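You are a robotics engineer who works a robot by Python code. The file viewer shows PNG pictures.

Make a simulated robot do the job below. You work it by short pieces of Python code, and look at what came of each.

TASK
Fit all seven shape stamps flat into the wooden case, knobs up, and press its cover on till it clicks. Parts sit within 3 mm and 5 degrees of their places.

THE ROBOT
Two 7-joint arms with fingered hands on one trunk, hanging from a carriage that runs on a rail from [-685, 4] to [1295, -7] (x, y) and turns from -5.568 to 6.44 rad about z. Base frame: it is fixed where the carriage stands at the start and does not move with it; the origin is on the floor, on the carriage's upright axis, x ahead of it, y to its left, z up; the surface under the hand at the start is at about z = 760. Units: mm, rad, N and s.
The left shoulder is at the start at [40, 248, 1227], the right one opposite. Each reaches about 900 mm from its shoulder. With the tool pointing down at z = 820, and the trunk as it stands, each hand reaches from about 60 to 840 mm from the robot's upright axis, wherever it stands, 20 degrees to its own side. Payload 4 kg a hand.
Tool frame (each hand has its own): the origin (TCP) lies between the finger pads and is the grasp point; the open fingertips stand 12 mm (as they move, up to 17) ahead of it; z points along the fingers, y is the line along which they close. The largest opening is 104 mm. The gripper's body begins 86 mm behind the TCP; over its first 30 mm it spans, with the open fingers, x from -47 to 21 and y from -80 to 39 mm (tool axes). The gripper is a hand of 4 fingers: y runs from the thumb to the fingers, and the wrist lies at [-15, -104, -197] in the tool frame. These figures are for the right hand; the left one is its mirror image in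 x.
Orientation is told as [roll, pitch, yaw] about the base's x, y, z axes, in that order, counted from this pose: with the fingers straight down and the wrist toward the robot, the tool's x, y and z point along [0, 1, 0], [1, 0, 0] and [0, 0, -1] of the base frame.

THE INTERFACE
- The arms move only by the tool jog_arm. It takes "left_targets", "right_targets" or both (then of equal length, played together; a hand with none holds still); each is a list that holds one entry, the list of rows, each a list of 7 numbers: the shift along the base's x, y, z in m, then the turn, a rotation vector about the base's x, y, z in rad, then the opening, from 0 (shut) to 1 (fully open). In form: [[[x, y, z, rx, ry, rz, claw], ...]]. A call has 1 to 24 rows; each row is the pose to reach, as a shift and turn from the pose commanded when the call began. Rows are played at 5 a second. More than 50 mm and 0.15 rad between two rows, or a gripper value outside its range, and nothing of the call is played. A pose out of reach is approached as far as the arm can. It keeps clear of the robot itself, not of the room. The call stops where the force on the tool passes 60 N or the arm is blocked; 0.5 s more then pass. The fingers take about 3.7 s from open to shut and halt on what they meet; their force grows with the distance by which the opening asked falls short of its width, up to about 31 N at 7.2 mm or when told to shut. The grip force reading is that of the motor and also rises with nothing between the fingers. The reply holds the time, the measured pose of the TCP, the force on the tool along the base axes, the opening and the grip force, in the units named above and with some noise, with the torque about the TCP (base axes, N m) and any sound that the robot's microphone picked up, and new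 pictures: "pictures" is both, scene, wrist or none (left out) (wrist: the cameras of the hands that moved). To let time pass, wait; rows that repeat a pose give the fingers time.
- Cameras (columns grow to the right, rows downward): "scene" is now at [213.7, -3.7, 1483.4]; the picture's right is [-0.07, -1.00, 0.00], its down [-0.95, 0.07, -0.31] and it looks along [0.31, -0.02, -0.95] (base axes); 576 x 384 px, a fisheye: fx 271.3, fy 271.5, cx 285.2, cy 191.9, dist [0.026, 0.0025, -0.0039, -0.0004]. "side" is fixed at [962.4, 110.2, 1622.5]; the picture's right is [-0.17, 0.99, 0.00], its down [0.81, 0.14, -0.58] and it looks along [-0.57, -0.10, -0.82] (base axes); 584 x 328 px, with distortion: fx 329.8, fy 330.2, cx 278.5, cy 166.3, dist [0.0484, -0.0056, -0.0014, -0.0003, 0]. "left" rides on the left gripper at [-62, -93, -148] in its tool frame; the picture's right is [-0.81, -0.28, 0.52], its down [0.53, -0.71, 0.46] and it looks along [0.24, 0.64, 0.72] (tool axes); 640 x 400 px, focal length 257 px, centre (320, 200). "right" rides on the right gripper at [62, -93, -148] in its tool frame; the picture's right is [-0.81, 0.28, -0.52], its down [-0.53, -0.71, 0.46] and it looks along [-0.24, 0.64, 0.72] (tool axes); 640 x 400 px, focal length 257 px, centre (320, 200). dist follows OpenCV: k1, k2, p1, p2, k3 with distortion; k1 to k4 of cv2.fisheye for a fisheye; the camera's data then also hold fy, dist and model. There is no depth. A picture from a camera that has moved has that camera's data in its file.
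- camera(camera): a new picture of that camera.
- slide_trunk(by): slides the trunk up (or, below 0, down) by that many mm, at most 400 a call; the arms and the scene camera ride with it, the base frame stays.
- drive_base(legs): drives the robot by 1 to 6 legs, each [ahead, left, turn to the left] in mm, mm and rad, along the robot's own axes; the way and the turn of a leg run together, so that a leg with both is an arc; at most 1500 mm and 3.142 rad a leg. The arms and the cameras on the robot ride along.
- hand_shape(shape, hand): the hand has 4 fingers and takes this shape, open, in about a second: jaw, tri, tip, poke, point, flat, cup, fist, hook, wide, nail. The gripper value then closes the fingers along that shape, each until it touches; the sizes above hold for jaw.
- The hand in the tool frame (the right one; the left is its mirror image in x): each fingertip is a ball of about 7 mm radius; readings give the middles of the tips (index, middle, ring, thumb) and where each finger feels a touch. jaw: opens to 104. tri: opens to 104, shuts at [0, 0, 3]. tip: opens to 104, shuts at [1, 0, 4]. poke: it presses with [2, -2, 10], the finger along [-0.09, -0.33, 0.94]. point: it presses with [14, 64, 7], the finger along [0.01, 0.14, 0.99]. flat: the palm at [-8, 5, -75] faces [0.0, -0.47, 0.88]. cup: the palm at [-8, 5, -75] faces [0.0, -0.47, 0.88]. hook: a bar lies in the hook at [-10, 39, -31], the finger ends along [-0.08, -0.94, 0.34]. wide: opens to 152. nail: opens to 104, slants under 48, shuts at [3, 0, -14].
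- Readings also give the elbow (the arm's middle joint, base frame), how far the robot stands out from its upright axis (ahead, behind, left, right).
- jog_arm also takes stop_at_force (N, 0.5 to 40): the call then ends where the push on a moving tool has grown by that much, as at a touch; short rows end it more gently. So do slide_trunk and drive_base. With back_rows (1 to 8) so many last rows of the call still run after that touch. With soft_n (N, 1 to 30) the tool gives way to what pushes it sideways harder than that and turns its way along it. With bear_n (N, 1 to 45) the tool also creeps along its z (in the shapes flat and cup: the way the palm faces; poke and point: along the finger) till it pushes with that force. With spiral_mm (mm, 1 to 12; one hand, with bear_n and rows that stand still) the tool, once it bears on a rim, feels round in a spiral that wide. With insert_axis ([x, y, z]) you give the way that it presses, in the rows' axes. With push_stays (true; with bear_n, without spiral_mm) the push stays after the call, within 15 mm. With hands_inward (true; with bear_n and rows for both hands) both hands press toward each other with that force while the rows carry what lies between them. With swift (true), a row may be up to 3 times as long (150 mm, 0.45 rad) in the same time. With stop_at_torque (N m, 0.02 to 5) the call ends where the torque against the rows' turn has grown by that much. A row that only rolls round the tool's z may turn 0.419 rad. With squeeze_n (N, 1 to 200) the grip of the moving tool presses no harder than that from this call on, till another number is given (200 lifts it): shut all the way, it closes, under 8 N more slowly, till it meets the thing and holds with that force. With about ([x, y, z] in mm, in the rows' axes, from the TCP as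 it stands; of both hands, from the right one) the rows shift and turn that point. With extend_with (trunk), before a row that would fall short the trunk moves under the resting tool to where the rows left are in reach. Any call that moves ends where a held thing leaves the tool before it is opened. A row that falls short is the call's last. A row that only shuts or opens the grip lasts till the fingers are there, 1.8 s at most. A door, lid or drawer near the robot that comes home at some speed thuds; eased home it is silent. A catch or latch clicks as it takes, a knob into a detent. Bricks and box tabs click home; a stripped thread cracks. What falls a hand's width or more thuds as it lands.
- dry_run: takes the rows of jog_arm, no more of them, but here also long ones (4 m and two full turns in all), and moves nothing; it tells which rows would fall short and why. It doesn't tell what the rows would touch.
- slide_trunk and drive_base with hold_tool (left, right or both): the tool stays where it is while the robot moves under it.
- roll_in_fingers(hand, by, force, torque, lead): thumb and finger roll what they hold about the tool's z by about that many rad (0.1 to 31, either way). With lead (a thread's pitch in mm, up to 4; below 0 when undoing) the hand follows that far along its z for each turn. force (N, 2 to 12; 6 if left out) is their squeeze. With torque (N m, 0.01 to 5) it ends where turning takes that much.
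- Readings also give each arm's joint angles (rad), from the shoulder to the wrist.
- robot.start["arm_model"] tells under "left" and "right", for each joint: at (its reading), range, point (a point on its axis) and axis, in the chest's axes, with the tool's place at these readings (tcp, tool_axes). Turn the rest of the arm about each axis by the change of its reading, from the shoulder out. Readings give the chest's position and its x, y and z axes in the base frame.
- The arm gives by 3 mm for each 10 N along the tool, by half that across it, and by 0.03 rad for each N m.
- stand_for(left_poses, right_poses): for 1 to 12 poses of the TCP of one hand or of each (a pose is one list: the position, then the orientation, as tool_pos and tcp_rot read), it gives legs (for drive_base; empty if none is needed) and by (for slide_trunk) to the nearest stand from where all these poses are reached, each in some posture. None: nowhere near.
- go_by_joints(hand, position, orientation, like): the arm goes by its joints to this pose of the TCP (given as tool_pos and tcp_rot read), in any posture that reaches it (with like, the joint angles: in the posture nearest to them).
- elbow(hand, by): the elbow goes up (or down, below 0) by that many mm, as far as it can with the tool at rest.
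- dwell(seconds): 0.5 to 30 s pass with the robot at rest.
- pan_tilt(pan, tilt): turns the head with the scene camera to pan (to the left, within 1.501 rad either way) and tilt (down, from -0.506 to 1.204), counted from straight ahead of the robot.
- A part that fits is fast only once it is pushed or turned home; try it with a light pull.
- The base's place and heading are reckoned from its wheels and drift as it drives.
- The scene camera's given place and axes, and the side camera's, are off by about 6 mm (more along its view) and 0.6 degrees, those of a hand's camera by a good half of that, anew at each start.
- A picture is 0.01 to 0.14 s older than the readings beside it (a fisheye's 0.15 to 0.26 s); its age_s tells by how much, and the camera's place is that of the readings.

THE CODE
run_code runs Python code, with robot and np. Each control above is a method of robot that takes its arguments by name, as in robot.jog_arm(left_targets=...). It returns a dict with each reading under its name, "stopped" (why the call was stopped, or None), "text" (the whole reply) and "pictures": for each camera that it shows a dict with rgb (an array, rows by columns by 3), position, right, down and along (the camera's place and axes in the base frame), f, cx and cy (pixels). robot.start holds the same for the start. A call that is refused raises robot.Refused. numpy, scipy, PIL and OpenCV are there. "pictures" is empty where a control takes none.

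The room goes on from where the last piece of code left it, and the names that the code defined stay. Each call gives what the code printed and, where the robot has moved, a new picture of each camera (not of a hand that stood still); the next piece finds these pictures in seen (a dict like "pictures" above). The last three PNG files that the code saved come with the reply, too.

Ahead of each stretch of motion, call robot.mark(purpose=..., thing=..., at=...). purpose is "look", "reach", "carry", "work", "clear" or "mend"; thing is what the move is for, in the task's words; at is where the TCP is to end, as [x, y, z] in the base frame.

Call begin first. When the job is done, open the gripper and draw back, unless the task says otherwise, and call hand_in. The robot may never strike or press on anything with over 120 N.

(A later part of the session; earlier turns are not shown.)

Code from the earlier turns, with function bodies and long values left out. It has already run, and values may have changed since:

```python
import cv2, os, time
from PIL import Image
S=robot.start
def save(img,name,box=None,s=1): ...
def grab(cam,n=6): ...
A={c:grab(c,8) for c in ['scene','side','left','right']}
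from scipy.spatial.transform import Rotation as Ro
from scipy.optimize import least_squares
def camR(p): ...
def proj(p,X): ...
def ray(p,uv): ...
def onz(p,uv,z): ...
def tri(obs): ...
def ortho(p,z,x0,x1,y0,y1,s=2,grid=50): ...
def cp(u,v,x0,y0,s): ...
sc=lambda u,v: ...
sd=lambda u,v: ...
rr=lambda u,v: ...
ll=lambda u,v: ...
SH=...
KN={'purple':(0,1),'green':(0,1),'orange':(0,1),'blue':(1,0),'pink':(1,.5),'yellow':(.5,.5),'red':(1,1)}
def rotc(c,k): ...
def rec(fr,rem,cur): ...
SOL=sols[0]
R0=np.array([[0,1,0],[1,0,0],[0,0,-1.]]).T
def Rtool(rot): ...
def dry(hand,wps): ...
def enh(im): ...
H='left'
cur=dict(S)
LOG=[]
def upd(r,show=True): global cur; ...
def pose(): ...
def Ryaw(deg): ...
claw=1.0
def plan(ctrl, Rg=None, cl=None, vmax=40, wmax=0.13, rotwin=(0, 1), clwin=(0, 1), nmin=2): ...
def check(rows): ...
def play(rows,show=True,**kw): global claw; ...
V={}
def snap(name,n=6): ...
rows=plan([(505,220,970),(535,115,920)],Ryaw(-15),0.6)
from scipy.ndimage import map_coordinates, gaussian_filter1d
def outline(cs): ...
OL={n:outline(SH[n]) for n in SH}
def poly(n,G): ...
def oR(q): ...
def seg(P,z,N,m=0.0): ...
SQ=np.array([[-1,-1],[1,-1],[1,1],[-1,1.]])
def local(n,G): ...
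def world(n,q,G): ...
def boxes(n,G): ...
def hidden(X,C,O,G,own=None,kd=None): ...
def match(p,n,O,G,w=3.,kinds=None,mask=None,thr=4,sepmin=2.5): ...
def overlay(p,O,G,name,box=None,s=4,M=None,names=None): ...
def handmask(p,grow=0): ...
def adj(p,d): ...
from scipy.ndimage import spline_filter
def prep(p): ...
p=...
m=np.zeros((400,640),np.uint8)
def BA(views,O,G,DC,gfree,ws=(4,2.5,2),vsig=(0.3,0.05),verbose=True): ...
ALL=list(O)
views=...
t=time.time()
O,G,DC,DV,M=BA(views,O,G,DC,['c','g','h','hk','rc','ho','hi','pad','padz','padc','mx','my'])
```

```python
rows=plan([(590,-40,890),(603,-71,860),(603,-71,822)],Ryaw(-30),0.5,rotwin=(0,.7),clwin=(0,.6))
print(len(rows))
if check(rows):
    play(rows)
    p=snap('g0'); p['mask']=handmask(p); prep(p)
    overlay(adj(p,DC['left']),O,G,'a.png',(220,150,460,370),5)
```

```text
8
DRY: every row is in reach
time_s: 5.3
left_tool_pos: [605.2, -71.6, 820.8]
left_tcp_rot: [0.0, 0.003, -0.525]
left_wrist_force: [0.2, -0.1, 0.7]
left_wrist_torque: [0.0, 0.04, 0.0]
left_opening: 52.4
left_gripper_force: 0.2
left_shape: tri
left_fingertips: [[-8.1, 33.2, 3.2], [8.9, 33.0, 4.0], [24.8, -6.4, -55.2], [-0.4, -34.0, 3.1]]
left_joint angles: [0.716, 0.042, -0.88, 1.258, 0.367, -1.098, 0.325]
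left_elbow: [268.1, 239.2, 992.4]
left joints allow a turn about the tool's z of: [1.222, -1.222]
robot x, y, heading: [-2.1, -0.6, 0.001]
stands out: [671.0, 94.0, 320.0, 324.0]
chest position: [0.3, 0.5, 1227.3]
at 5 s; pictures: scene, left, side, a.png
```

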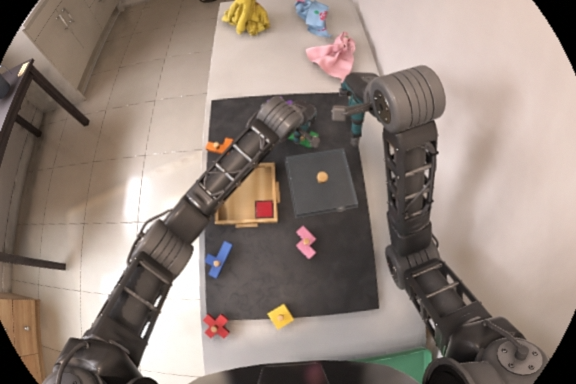

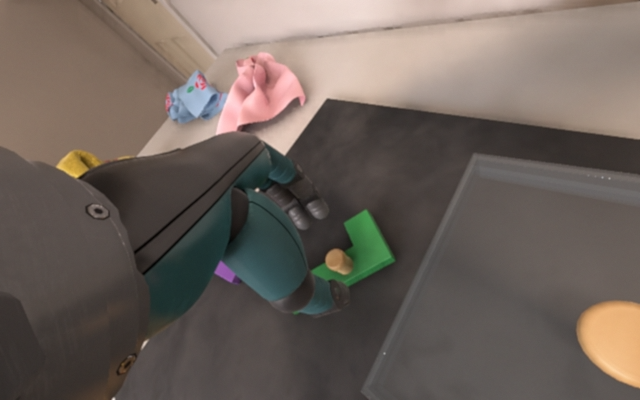

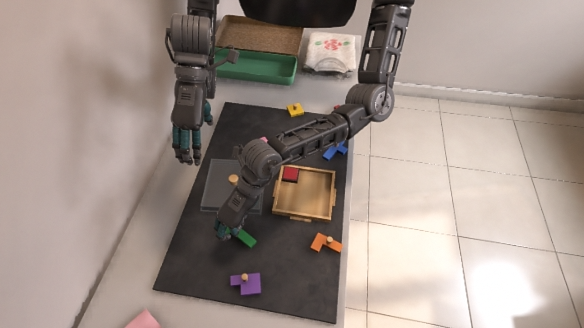

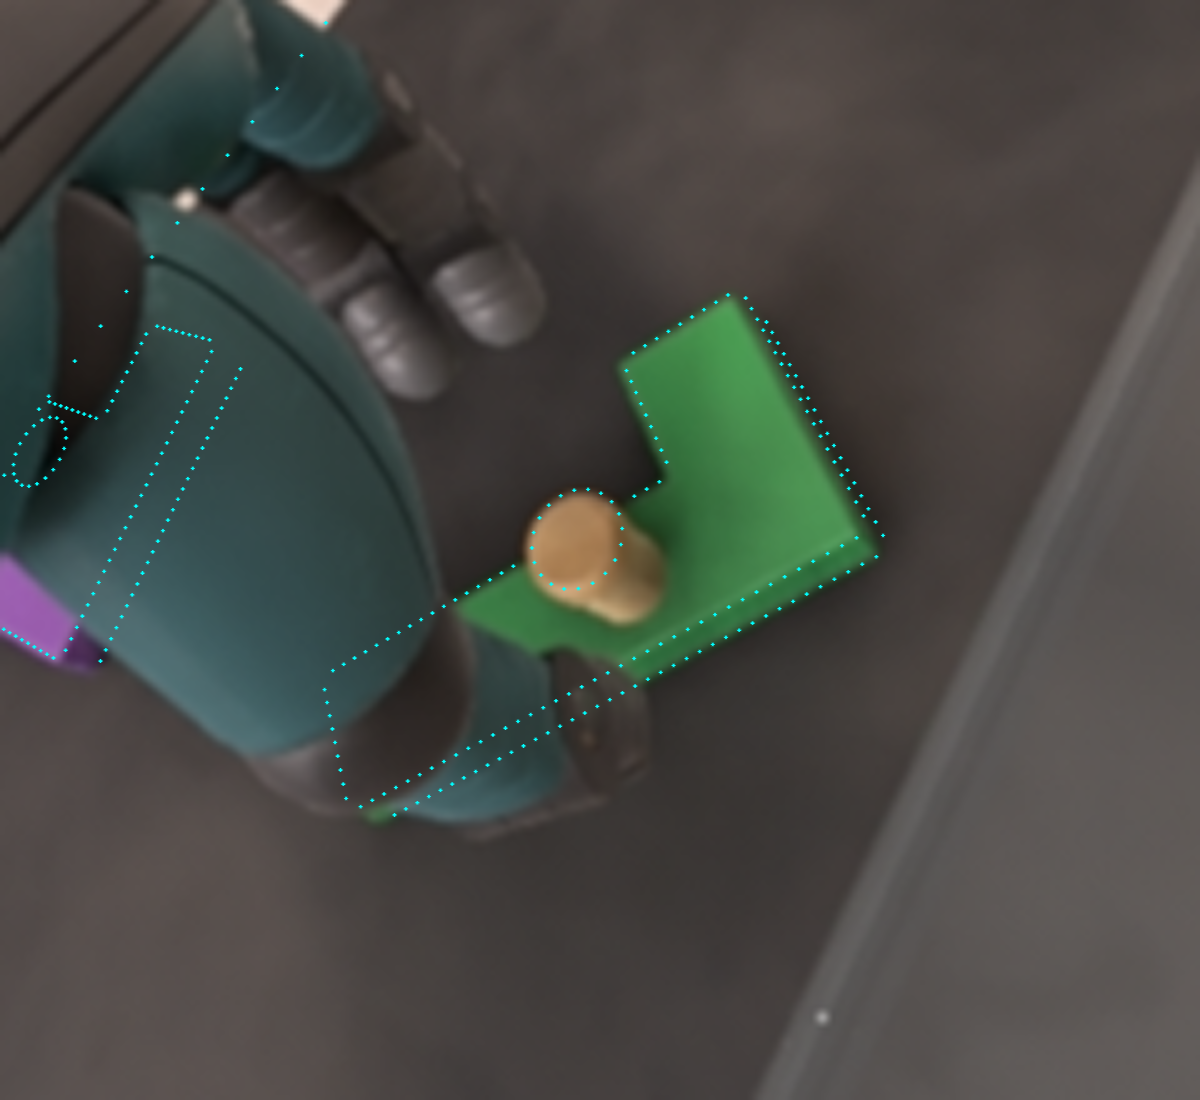

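```python
for k,p in V.items():
    print(k,(p['Rt'].T@(p['position']-p['tcp'])).round(2),np.degrees(Ro.from_matrix(p['Rt'].T@camR(p)).as_rotvec()).round(2))
p=seen['left']; print('seen',p['position'],V['g0']['position'])
p=A['right']; print((Rtool(S['right_tcp_rot']).T@(p['position']-S['right_tool_pos'])).round(2), R0.T@camR(p), R0.T@camR(A['left']))
views=[(A['scene'],'scene',ALL),(A['side'],'side',ALL),(A['right'],'right',ALL),(V['start'],'left',ALL),(V['v1'],'left',ALL),(V['g0'],'left',['green','mat','purple'])]
O,G,DC,DV,M=BA(views,O,G,DC,['c','g','h','hk','rc','ho','hi','pad','padz','padc','mx','my'],ws=(2.5,2))
def tipsov(p,pa,box,s,name,tips=None):
    im=enh(cv2.resize(p['rgb'][box[1]:box[3],box[0]:box[2]],None,fx=s,fy=s,interpolation=cv2.INTER_CUBIC))
    for t in (p['tips'] if tips is None else tips)[[0,1,3]]:
        X=p['Rt']@t+p['tcp']
        for cam,col in [(p,(255,255,0)),(pa,(0,255,255))]:
            u=proj(cam,X); r=7*257/np.linalg.norm(X-cam['position'])
            cv2.circle(im,tuple(int(x) for x in (u-box[:2]+.5)*s),int(r*s),col,1,cv2.LINE_AA)
    Image.fromarray(im).save(name)
tipsov(V['g0'],adj(V['g0'],DC['left']),(270,170,400,330),7,'a.png')
tipsov(V['start'],adj(V['start'],DC['left']),(260,150,400,370),5,'b.png')
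```

```text
start [ -62.25  -92.2  -147.66] [ -33.37  -48.14 -142.53]
v1 [ -62.7   -91.78 -147.95] [ -33.2   -48.38 -142.43]
g0 [ -63.52  -93.55 -148.52] [ -33.39  -48.52 -142.48]
seen [492.8 -79.9 969.6] [492.8 -79.9 969.6]
[  61.31  -91.56 -148.42] [[-0.81054995 -0.53312765 -0.24245349]
 [ 0.27607553 -0.71290076  0.64463541]
 [-0.51651823  0.45557372  0.72502517]] [[-0.8099489   0.53302973  0.2446673 ]
 [-0.27557696 -0.7141188   0.64349955]
 [ 0.51772591  0.45377709  0.72529045]]
{'c': (25.13, 0.11), 'g': (0.12, 0.1), 'h': (9.98, 0.21), 'hk': (20.02, 0.53), 'rc': (7.81, 0.28), 'ho': (84.21, 0.24), 'hi': (76.1, 0.21), 'pad': (21.27, 0.13), 'padz': (1.0, 0.72), 'padc': (51.02, 0.2), 'mx': (338.0, 1.12), 'my': (228.61, 0.67)}
sd z [2.31 0.6  1.76 1.61 1.18]
blue [256.4  177.95 779.56 -28.06]
case [446.77  98.48 785.04  -0.25]
green [603.87 -71.09 779.56 -29.68]
mat [444.39 -10.71 769.58  -0.28]
orange [595.1  182.32 779.56 -18.77]
pink [301.07 -55.73 779.56  39.12]
purple [728.99 -17.69 779.56  15.75]
red [ 91.69 190.49 779.56  47.87]
yellow [112.68  22.57 779.56  28.63]
left [ 0.4   2.    2.28  0.08 -0.01 -0.39 -0.65 -0.33]
right [ 1.54  0.69 -3.38 -0.03  0.08 -0.03 -0.04 -0.45]
scene [-0.61  0.47 -1.85 -0.35 -0.58 -0.06 -0.03 -0.  ]
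side [-1.85  1.07 -2.02  0.28 -0.07 -0.11 -0.03  0.  ]
[[-0.    0.   -0.   -0.   -0.01 -0.  ]
 [-0.01  0.01 -0.    0.   -0.   -0.  ]
 [ 0.02  0.01 -0.03 -0.    0.   -0.  ]
 [ 0.14 -0.13 -0.11  0.03  0.03 -0.01]
 [-0.2   0.27  0.23 -0.05 -0.03 -0.  ]
 [ 0.07 -0.11 -0.1   0.03  0.    0.01]]
[(0, 'case', 114, 0.3), (0, 'green', 48, 0.16), (0, 'orange', 38, 0.14), (0, 'purple', 43, 0.09), (0, 'blue', 73, 0.13), (0, 'pink', 83, 0.11), (0, 'yellow', 76, 0.1), (0, 'red', 71, 0.2), (0, 'mat', 163, 0.2), (1, 'case', 120, 0.13), (1, 'green', 52, 0.11), (1, 'orange', 53, 0.08), (1, 'purple', 60, 0.12), (1, 'blue', 49, 0.06), (1, 'pink', 44, 0.14), (1, 'yellow', 31, 0.12), (1, 'red', 45, 0.86), (1, 'mat', 132, 0.22), (2, 'case', 115, 0.12), (2, 'green', 60, 0.12), (2, 'orange', 88, 0.13), (2, 'purple', 133, 0.14), (2, 'mat', 71, 0.31), (3, 'case', 200, 0.15), (3, 'green', 144, 0.09), (3, 'orange', 67, 0.1), (3, 'purple', 133, 0.1), (3, 'mat', 81, 0.11), (4, 'case', 192, 0.13), (4, 'green', 146, 0.07), (4, 'orange', 27, 0.1), (4, 'purple', 133, 0.23), (4, 'mat', 60, 0.26), (5, 'green', 61, 0.18), (5, 'mat', 34, 0.13), (5, 'purple', 13, 0.08)]
at 5 s; pictures: a.png, b.png
```

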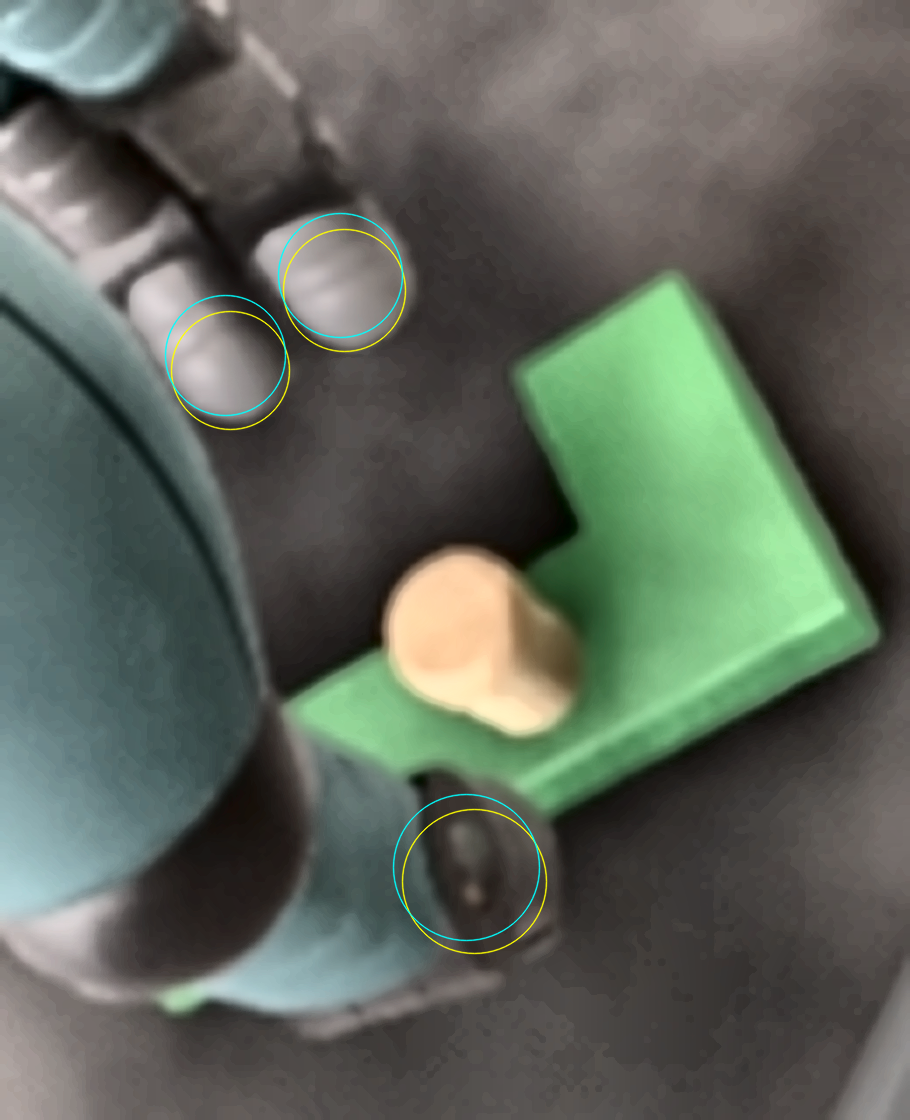

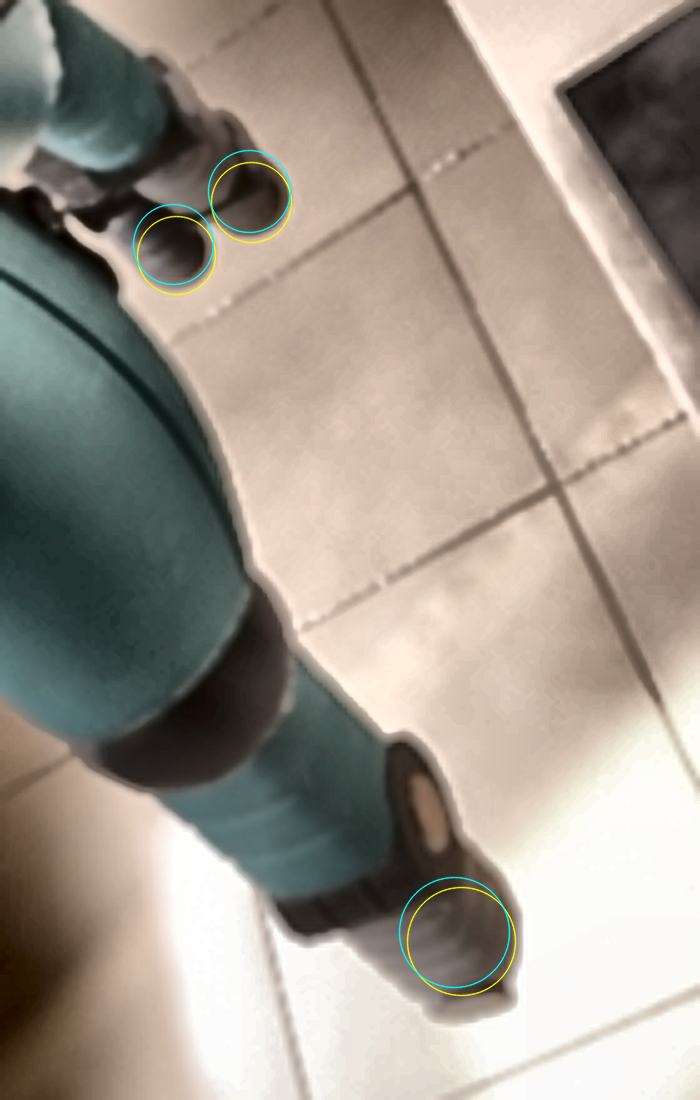

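```python
RTC=(R0.T@camR(A['left'])+np.diag([-1,1,1])@(R0.T@camR(A['right']))@np.diag([-1,1,1]))/2
u,_,vt=np.linalg.svd(RTC); RTC=u@vt; PTC=np.array([-62.4,-92.6,-148.0])
def tcp_of(p):
    Rt=camR(p)@RTC.T; return p['position']-Rt@PTC,Rt
def pose(): return tcp_of(robot.camera(camera=H)['pictures'][H])
def eul(Rt): return Ro.from_matrix(Rt@R0.T).as_euler('xyz',degrees=True)
def snap(name,n=8):
    p=grab(H,n); p['tcp'],p['Rt']=tcp_of(p); p['tips']=np.array(cur[H+'_fingertips']); p['q']=np.array(cur[H+'_joint angles']); p['read']=np.array(cur[H+'_tool_pos'])
    p['mask']=handmask(p); prep(p); V[name]=p; print(name,'tcp',p['tcp'].round(2),'rot',eul(p['Rt']).round(2)); return p
for k,p in V.items():
    p['read']=p['tcp']; p['tcp'],p['Rt']=tcp_of(p); print(k,p['tcp'].round(2),eul(p['Rt']).round(2))
KOFF=np.array([-0.3,1.0,14.0])   # foot of the knob in the tool frame
Rg=Ryaw(-30); T=O['green'][:3]-Rg@KOFF; print(T)
rows=plan([T+[0,0,15],T],Rg,0.3,vmax=12)
rows+=[rows[-1][:6]+[0.]]*2
print(len(rows))
robot.mark(purpose='reach',thing='green L stamp',at=[float(x) for x in T])
play(rows,squeeze_n=12)
p=snap('g1'); overlay(adj(p,DC['left']),O,G,'a.png',(220,150,460,370),5);
tipsov(p,adj(p,DC['left']),(270,170,400,330),7,'b.png')
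```

```text
start [ 491.18  269.9  1057.71] [0.05 0.03 0.04]
v1 [534.46 113.65 921.09] [ -0.18  -0.05 -14.93]
g0 [604.27 -72.46 821.64] [ -0.06  -0.07 -30.04]
[603.15415691 -70.32921689 793.56089593]
7
time_s: 8.3
left_tool_pos: [604.3, -67.2, 794.5]
left_tcp_rot: [0.001, -0.005, -0.521]
left_wrist_force: [1.2, 1.5, 1.9]
left_mean force: [0.61, 0.6, 2.14]
left_wrist_torque: [-0.05, -0.09, 0.02]
left_opening: 10.7
left_gripper_force: 12.0
left_shape: tri
left_fingertips: [[-8.8, 9.7, 4.5], [8.4, 12.4, 3.8], [25.0, -6.8, -61.3], [0.6, -13.1, 2.3]]
left_touch: [[-12.3, 8.4, 10.5], [4.2, 9.4, 11.0], -, [-0.7, -9.4, 3.2]]
left_joint angles: [0.689, 0.04, -0.888, 1.213, 0.349, -1.03, 0.319]
left_elbow: [262.7, 235.5, 986.9]
left joints allow a turn about the tool's z of: [1.222, -1.047]
robot x, y, heading: [-2.1, -0.6, 0.001]
stands out: [657.0, 94.0, 320.0, 324.0]
chest position: [0.7, 0.6, 1227.3]
g1 tcp [604.35 -69.04 794.36] rot [  0.    -0.34 -29.97]
at 8 s; pictures: scene, left, side, a.png, b.png
```

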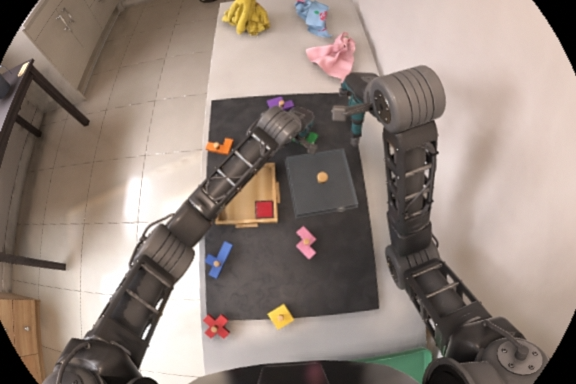

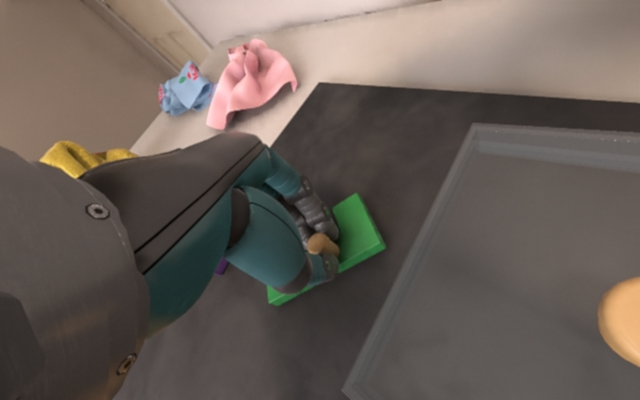

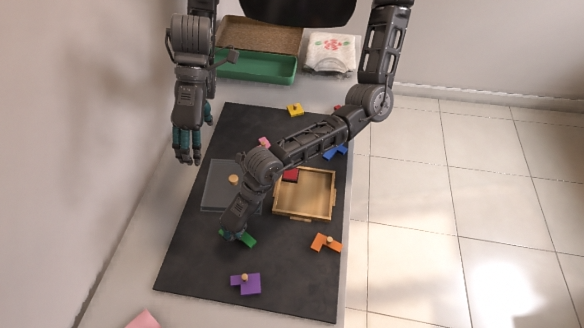

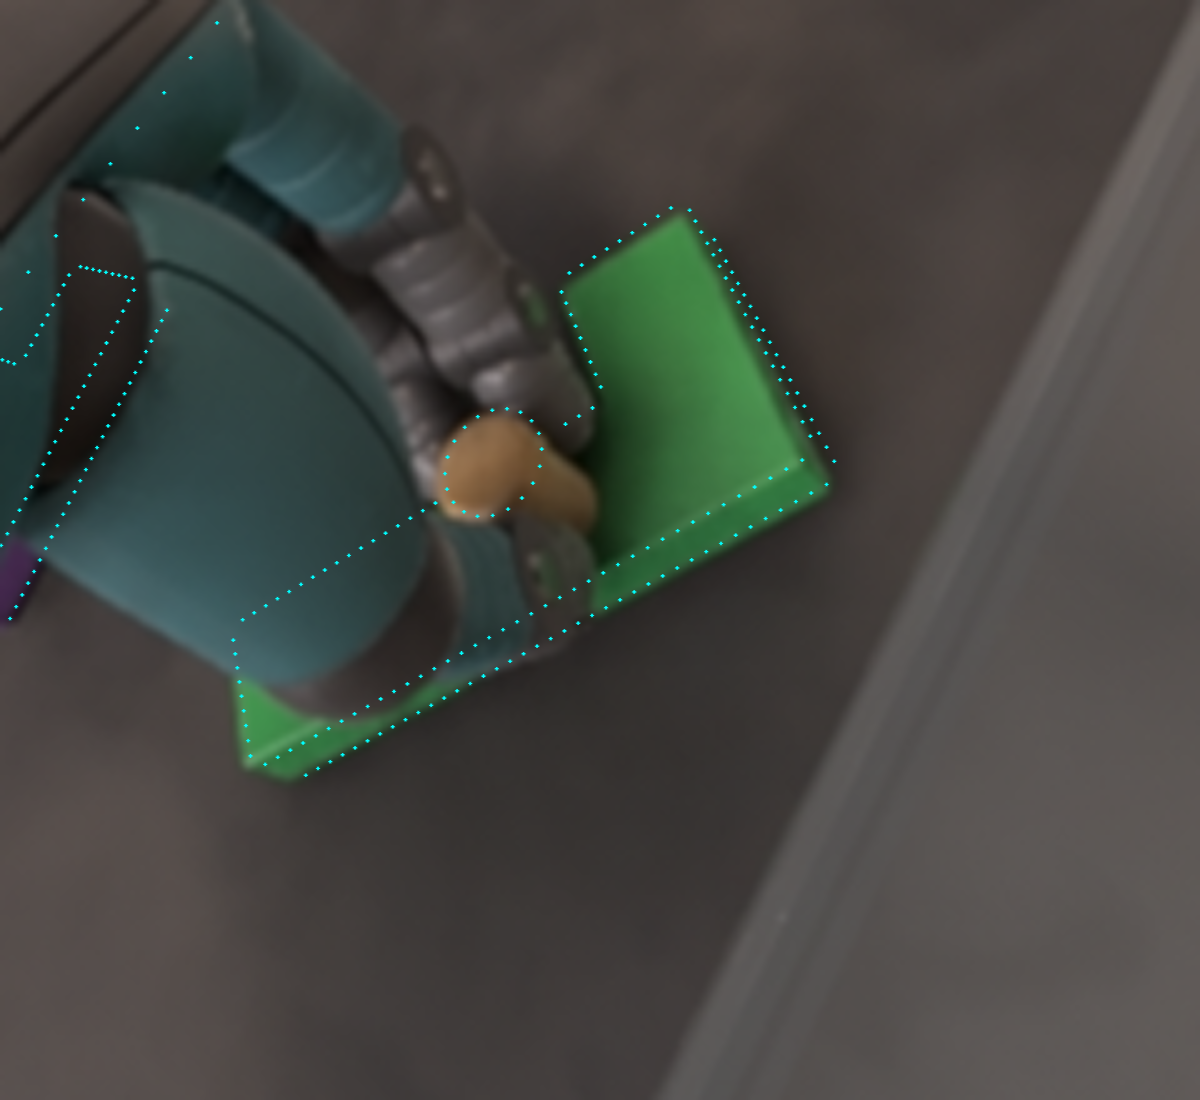

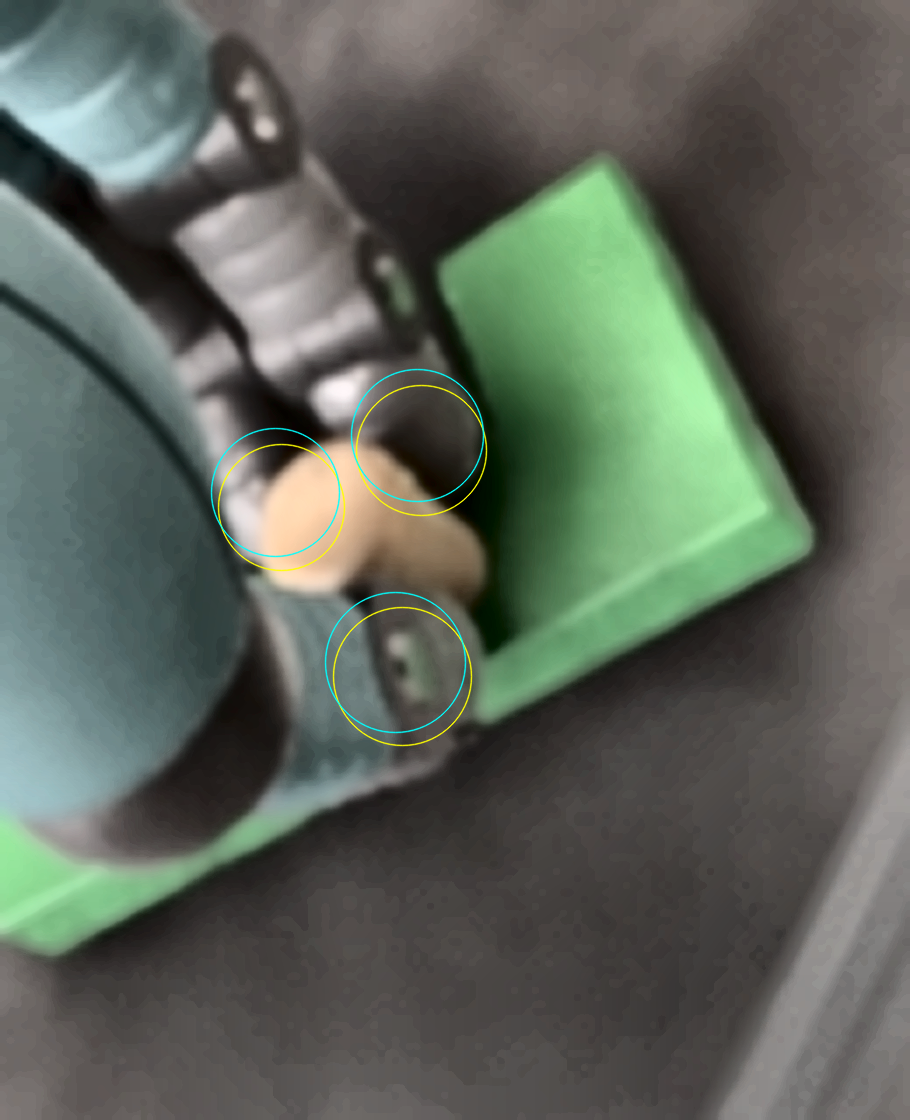

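```python
def target(n,O=None,G_=None,d=(0,0)):
    O=O or globals()['O']; G_=G_ or G
    k,kn=SOL[n][1:]; R=oR(O['case'])
    return np.r_[O['case'][:3]+R@np.r_[(np.array(kn)-2.5)*G_['c']+d,0],O['case'][3]+90*k,0,0]
wrap=lambda a:(a+180)%360-180
tg=target('green'); yw=-30+wrap(tg[3]-O['green'][3]); Rg=Ryaw(yw)
p0,_=pose(); T=tg[:3]-Rg@np.array([1,.7,0]); T[2]=p0[2]+15.5+9
rows=plan([p0+[0,0,60],p0+[0,0,100],T+[0,0,60],T],Rg,rotwin=(.12,.9))
print(T,yw,len(rows)); print((np.array(rows)[:,:3]*1000+p0).round(0))
if check(rows):
    robot.mark(purpose='carry',thing='green L stamp',at=[float(T[0]),float(T[1]),799.])
    play(rows)
    p=snap('g2'); 
    O2=dict(O); pg=V['g1']; O2['green']=np.r_[p['tcp']+p['Rt']@pg['Rt'].T@(O['green'][:3]-pg['tcp']),O['green'][3]+eul(p['Rt'])[2]-eul(pg['Rt'])[2],0,0]
    overlay(adj(p,DC['left']),O2,G,'a.png',(220,100,560,380),4);
```

```text
[408.35130474 162.1867968  818.85570494] -90.56238714572339 13
[[604. -69. 807.]
 [601. -65. 831.]
 [586. -48. 854.]
 [567. -25. 864.]
 [546.  -1. 869.]
 [526.  24. 871.]
 [505.  48. 870.]
 [484.  73. 867.]
 [464.  97. 863.]
 [443. 121. 856.]
 [424. 144. 845.]
 [411. 159. 830.]
 [408. 162. 819.]]
DRY: every row is in reach
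time_s: 11.4
left_tool_pos: [406.6, 161.6, 815.8]
left_tcp_rot: [-0.001, 0.004, -1.581]
left_wrist_force: [0.0, -0.7, 0.1]
left_wrist_torque: [-0.03, 0.05, 0.02]
left_opening: 7.1
left_gripper_force: 11.9
left_shape: tri
left_fingertips: [[-9.9, 9.7, 4.4], [8.5, 6.9, 3.1], [25.0, -4.5, -65.7], [-0.2, -10.7, 2.0]]
left_touch: [[-8.6, 7.2, 5.4], [3.8, 4.5, 3.1], -, [-1.4, -4.8, 3.3]]
left_joint angles: [0.368, 0.86, -0.716, 1.923, 1.389, -1.194, -0.948]
left_elbow: [144.2, 482.7, 1022.2]
left joints allow a turn about the tool's z of: [2.793, -2.967]
robot x, y, heading: [-2.1, -0.6, 0.001]
stands out: [586.0, 94.0, 564.0, 324.0]
chest position: [0.4, 0.5, 1227.4]
g2 tcp [406.63 161.12 817.05] rot [ -0.12   0.14 -90.6 ]
at 11 s; pictures: scene, left, side, a.png
```

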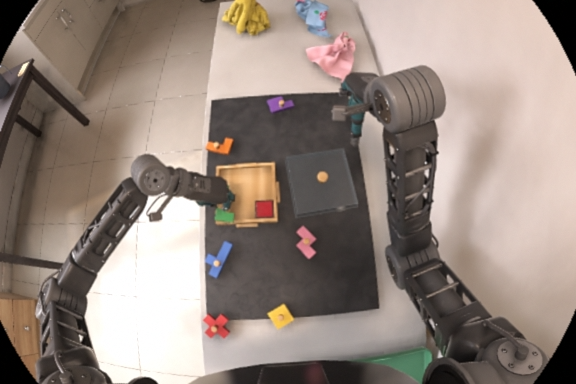

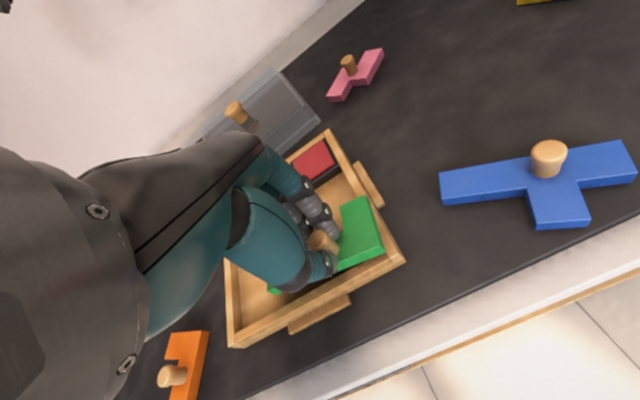

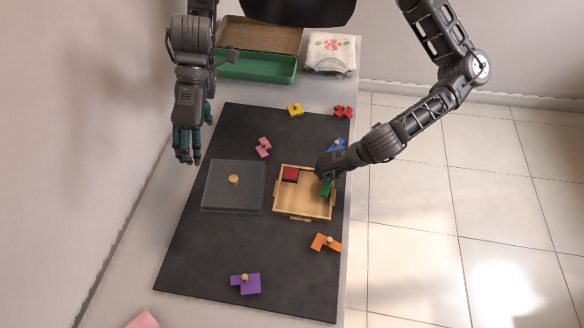

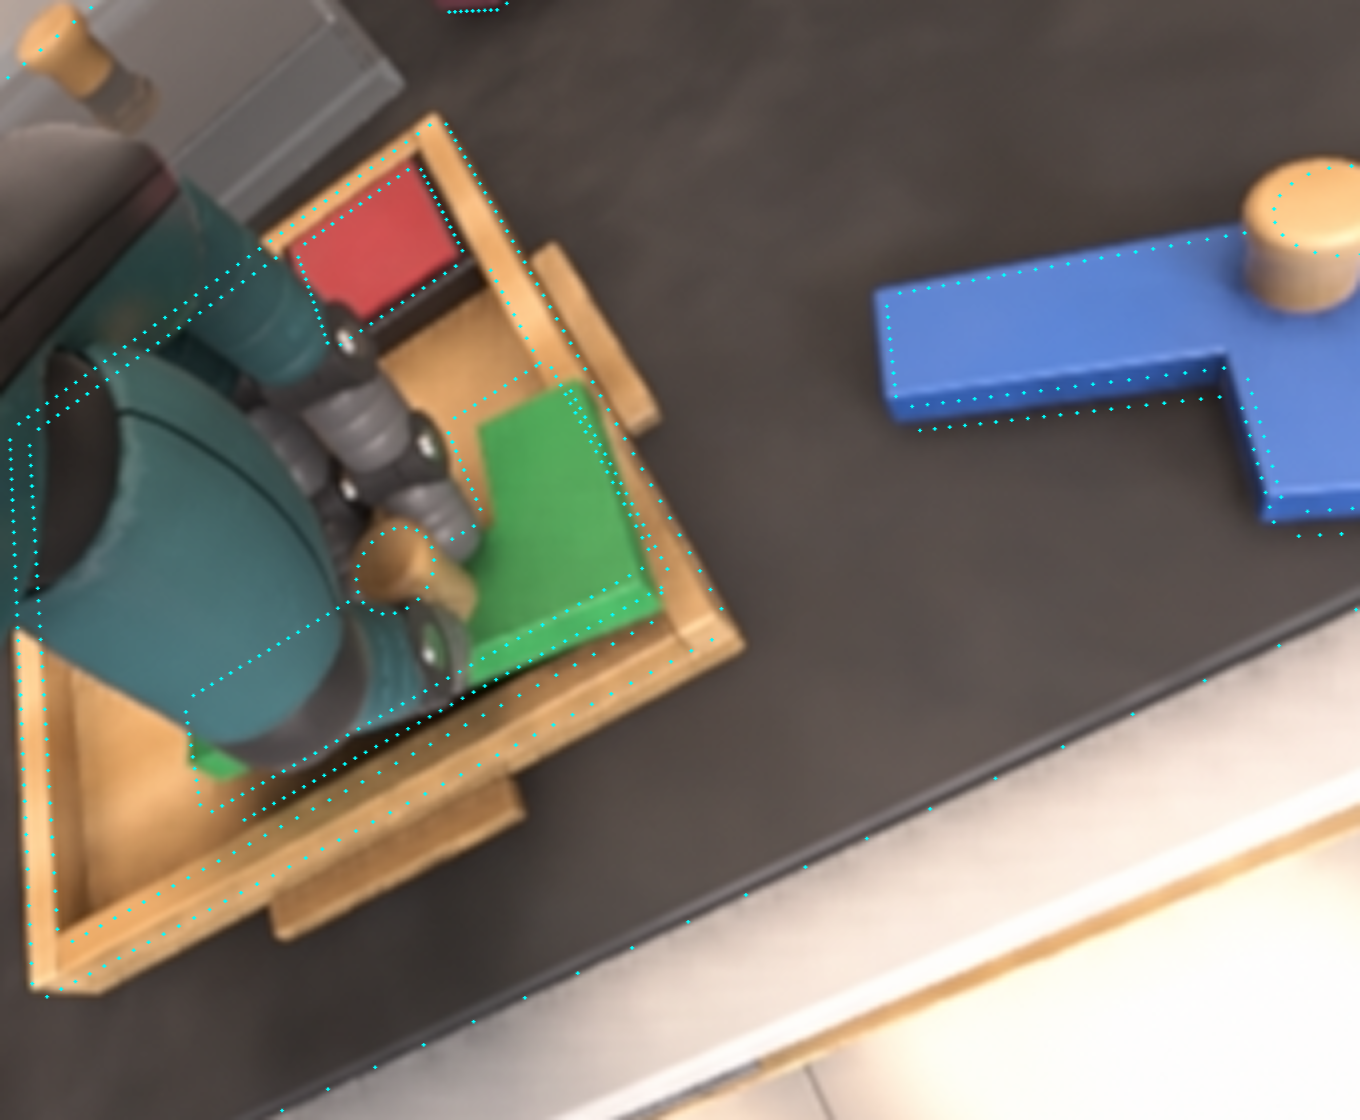

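```python
def fitcam(p,O,G,names,ws=(6,4,2.5,2),sig=(2,.3),d0=None,occ=None):
    d=np.zeros(6) if d0 is None else d0.copy()
    for w in ws:
        pa=adj(p,d); M={n:match(pa,n,occ or {k:O[k] for k in names},G,w) for n in names}; W={n:world(n,O[n],G)[0] for n in names}
        def rs(d,raw=False):
            pa=adj(p,d); R=[((proj(pa,W[n][m[0]])-m[1])*m[2]).sum(1) for n,m in M.items()]
            if raw: return R
            r=np.concatenate(R); k=w/5
            return np.r_[.5*np.sign(r)*np.sqrt(np.log1p((r/k)**2)),d/np.repeat(sig,3)]
        d=least_squares(rs,d).x
    print('cam',d.round(2),[(n,len(r),round(float(np.median(np.abs(r))),2)) for n,r in zip(M,rs(d,True)) if len(r)])
    return adj(p,d),d,M
def colmask(p,n):
    h=cv2.cvtColor(p['rgb'],cv2.COLOR_RGB2HSV).astype(int); hh,s=h[...,0],h[...,1]
    return {'green':(hh>45)&(hh<85)&(s>70),'blue':(hh>100)&(hh<122)&(s>70),'purple':(hh>130)&(hh<155)&(s>60),'orange':(hh>5)&(hh<16)&(s>175),'pink':(hh>160)&(hh<179)&(s>60)&(s<150),'yellow':(hh>19)&(hh<32)&(s>130),'red':((hh>172)|(hh<4))&(s>120)}[n]
p=V['g2']; p['hmask']=handmask(p); p['mask']=p['hmask']|cv2.dilate(colmask(p,'green').astype(np.uint8)*255,np.ones((7,7),np.uint8))
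pa,d,M=fitcam(adj(p,DC['left']),O,G,['case','blue','pink','orange'],sig=(4,.3))
overlay(pa,{k:O[k] for k in ['case','blue','pink','orange','mat']},G,'a.png',(140,30,640,400),3,M=M.values());
```

```text
cam [-0.51  1.14 -2.41 -0.12  0.42  0.16] [('case', 127, 0.23), ('blue', 155, 0.32), ('pink', 139, 0.14), ('orange', 91, 0.1)]
at 11 s; pictures: a.png
```

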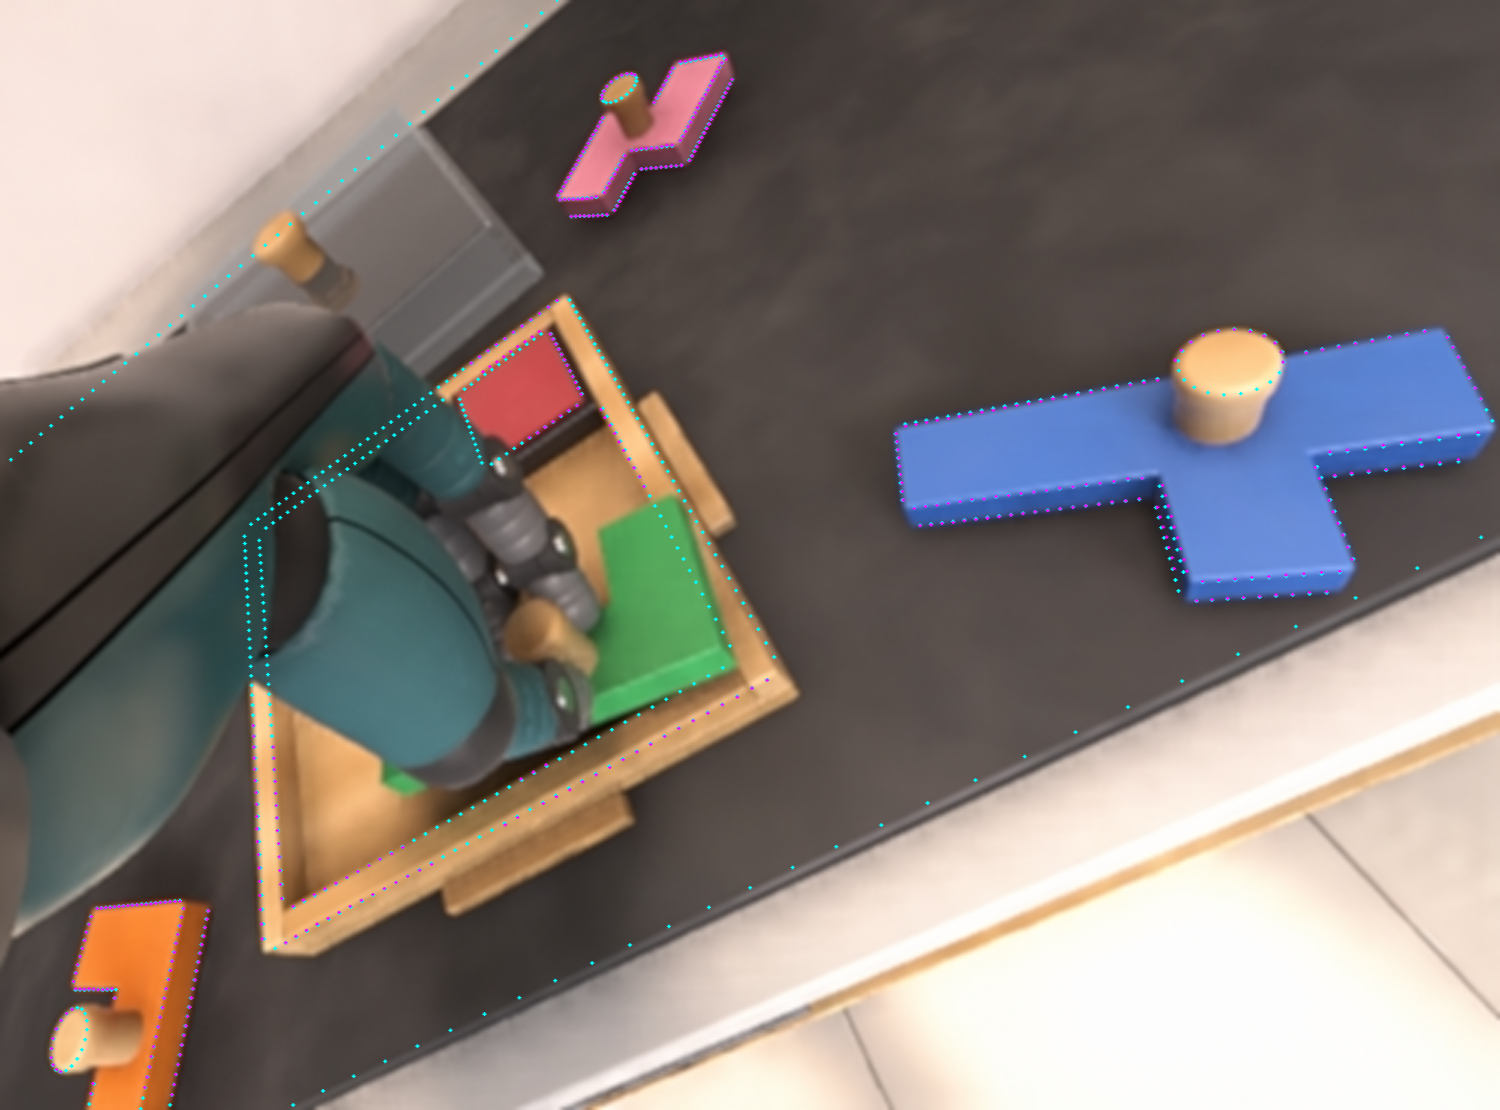

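```python
GAM=1.0
def prep(p): p['sp']=[spline_filter(((p['f32'][...,k].astype(float)/150)**GAM)*150/GAM) for k in range(3)]
def BA(views,O,G,DC,gfree,ws=(2.5,2),vsig=(0.4,0.08),verbose=True,DV=None,extra=None,fs=(.5,.5)):
    O={n:q.copy() for n,q in O.items()}; G=dict(G); DC={c:d.copy() for c,d in DC.items()}; DV=[np.zeros(6) for v in views] if DV is None else DV
    names=sorted({n for v in views for n in v[2]}); cams=sorted({v[1] for v in views})
    def unpack(x):
        k=0; O2=dict(O);G2=dict(G);D2=dict(DC)
        for g in gfree: G2[g]=x[k];k+=1
        zt,zc=x[k:k+2];k+=2; G2['hw']=zc; G2['zt']=zt
        for n in names: O2[n]=np.array([x[k],x[k+1],zt+(G2['h'] if n in SH else zc if n=='case' else 0),x[k+2],0,0]);k+=3
        for c in cams: D2[c]=x[k:k+8];k+=8
        return O2,G2,D2,x[k:].reshape(-1,6)
    zt=G.get('zt',O['mat'][2])
    x=np.r_[[G[g] for g in gfree],zt,O['case'][2]-zt,np.concatenate([O[n][[0,1,3]] for n in names]),np.concatenate([DC[c] for c in cams]),np.concatenate(DV)]
    for w in ws:
        O,G,DC,DV=unpack(x); M=[]
        for vi,(p,c,ns) in enumerate(views):
            pa=adj(adj(p,DV[vi]),DC[c])
            for n in ns:
                m=match(pa,n,{k:O[k] for k in ns},G,w,kinds=None if c in('left','right') else ['top','out','mat'],thr=2.5)
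                if len(m[0])>3: M.append((vi,n,m))
        def res(x,split=False):
            O2,G2,D2,DV2=unpack(x); W={n:world(n,O2[n],G2)[0] for n in names}; PA=[adj(adj(v[0],DV2[i]),D2[v[1]]) for i,v in enumerate(views)]
            R=[((proj(PA[vi],W[n][m[0]])-m[1])*m[2]).sum(1) for vi,n,m in M]
            if split: return R
            r=np.concatenate([np.sign(r)*np.sqrt(np.log1p((r/.4)**2))*(.5 if views[mm[0]][1] in('left','right') else .25) for r,mm in zip(R,M)])
            pr=[D2[c]/(np.array([2.5,2.5,3,.3,.3,.3,*fs]) if c in('left','right') else np.array([4,4,7,.5,.5,.5,.3,.3])) for c in cams]
            return np.r_[r,np.concatenate(pr),(DV2/np.repeat(vsig,3)).ravel(),extra(O2,G2,D2) if extra else []]
        r=least_squares(res,x,max_nfev=15,x_scale='jac'); x=r.x
    O,G,DC,DV=unpack(x)
    if verbose:
        sdv=np.sqrt(np.diag(np.linalg.pinv(r.jac.T@r.jac)))
        print('cost',round(r.cost,1),len(r.fun),{g:(round(G[g],2),round(sdv[i],2)) for i,g in enumerate(gfree)}); print('zt',G['zt'],G['hw'],'sd z',sdv[len(gfree):len(gfree)+5].round(2))
        print({n:O[n][:4].round(2).tolist() for n in names})
        for c in cams: print(c,DC[c].round(2))
        print(DV[3:].round(2))
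        print([(vi,n,len(rr_),round(float(np.median(np.abs(rr_))),2)) for (vi,n,m),rr_ in zip(M,res(x,True)) if vi>1])
    return O,G,DC,DV,M
NM=[n for n in ALL if n not in('mat','red')]
views=[(A['scene'],'scene',NM),(A['side'],'side',NM),(A['right'],'right',NM),(V['start'],'left',NM),(V['v1'],'left',NM),(V['g0'],'left',['green','purple']),(V['g2'],'left',['case','blue','pink','orange'])]
RES={}
for GAM in (1.0,2.2):
    for v in views: prep(v[0])
    RES[GAM]=BA(views,O,G,DC,['c','g','h','hk','rc','ho','hi','pad','padz','padc'],DV=list(DV[:6])+[d],ws=(2.5,2,2))
```

```text
cost 67.2 2992 {'c': (25.09, 0.08), 'g': (0.26, 0.07), 'h': (10.05, 0.13), 'hk': (20.02, 0.3), 'rc': (7.8, 0.18), 'ho': (84.01, 0.17), 'hi': (75.88, 0.15), 'pad': (21.33, 0.11), 'padz': (1.68, 0.4), 'padc': (50.84, 0.16)}
zt 768.1644832480796 16.314354004394914 sd z [2.11 0.3  0.68 0.75 0.18]
{'blue': [254.86, 175.16, 778.21, -27.53], 'case': [445.36, 96.84, 784.48, -0.26], 'green': [602.18, -72.1, 778.21, -29.66], 'orange': [593.5, 180.28, 778.21, -18.79], 'pink': [300.38, -57.66, 778.21, 39.63], 'purple': [726.46, -18.85, 778.21, 15.75], 'yellow': [111.72, 20.05, 778.21, 28.73]}
left [ 1.76  0.79  0.83 -0.2   0.24 -0.31 -0.07  0.01]
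right [ 1.01  1.05 -3.23 -0.26  0.1  -0.15 -0.1  -0.21]
scene [-0.68  1.18 -0.18 -0.41 -0.42 -0.2  -0.    0.  ]
side [-1.05 -1.06  0.88  0.19 -0.2  -0.13  0.02  0.  ]
[[ 0.01 -0.13 -0.28  0.08  0.05 -0.  ]
 [ 0.05  0.19  0.64 -0.08 -0.07 -0.02]
 [ 0.14  0.06 -0.08 -0.02  0.01 -0.01]
 [-0.16 -0.09 -0.27  0.    0.03  0.  ]]
[(2, 'case', 113, 0.09), (2, 'green', 59, 0.09), (2, 'orange', 88, 0.12), (2, 'purple', 133, 0.11), (3, 'case', 200, 0.16), (3, 'green', 144, 0.09), (3, 'orange', 67, 0.15), (3, 'purple', 134, 0.11), (4, 'case', 192, 0.13), (4, 'green', 146, 0.08), (4, 'orange', 29, 0.16), (4, 'purple', 132, 0.19), (5, 'green', 61, 0.06), (5, 'purple', 14, 0.1), (6, 'case', 130, 0.18), (6, 'blue', 156, 0.11), (6, 'pink', 139, 0.13), (6, 'orange', 91, 0.09)]
cost 51.2 2958 {'c': (25.07, 0.08), 'g': (0.55, 0.06), 'h': (9.78, 0.13), 'hk': (19.83, 0.3), 'rc': (7.57, 0.17), 'ho': (83.71, 0.17), 'hi': (75.98, 0.15), 'pad': (20.95, 0.11), 'padz': (2.9, 0.4), 'padc': (50.63, 0.15)}
zt 768.8965194340356 15.865842997242671 sd z [2.11 0.29 0.67 0.74 0.17]
{'blue': [255.4, 175.66, 778.68, -27.63], 'case': [445.4, 97.22, 784.76, -0.32], 'green': [601.88, -71.79, 778.68, -29.76], 'orange': [593.46, 180.61, 778.68, -18.93], 'pink': [300.58, -57.22, 778.68, 39.49], 'purple': [726.32, -18.63, 778.68, 15.64], 'yellow': [111.47, 20.81, 778.68, 28.13]}
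left [ 1.95  1.19  1.1  -0.12  0.15 -0.27 -0.24 -0.08]
right [ 0.99  1.05 -3.29 -0.25  0.1  -0.12 -0.23 -0.18]
scene [-0.75 -0.02 -1.06 -0.45 -0.42 -0.15 -0.01 -0.  ]
side [-0.84 -1.7   0.83  0.17 -0.19 -0.1   0.03 -0.  ]
[[ 0.03 -0.18 -0.28  0.08  0.05 -0.01]
 [ 0.02  0.21  0.55 -0.06 -0.06  0.  ]
 [ 0.13  0.09 -0.03 -0.02  0.01 -0.01]
 [-0.13 -0.09 -0.22 -0.01  0.01 -0.  ]]
[(2, 'case', 111, 0.09), (2, 'green', 59, 0.07), (2, 'orange', 88, 0.09), (2, 'purple', 128, 0.08), (3, 'case', 200, 0.09), (3, 'green', 144, 0.08), (3, 'orange', 68, 0.07), (3, 'purple', 115, 0.07), (4, 'case', 192, 0.09), (4, 'green', 146, 0.07), (4, 'orange', 24, 0.12), (4, 'purple', 128, 0.14), (5, 'green', 60, 0.08), (5, 'purple', 13, 0.09), (6, 'case', 130, 0.17), (6, 'blue', 153, 0.09), (6, 'pink', 139, 0.09), (6, 'orange', 91, 0.08)]
at 11 s; pictures: none, as the robot has not moved
```

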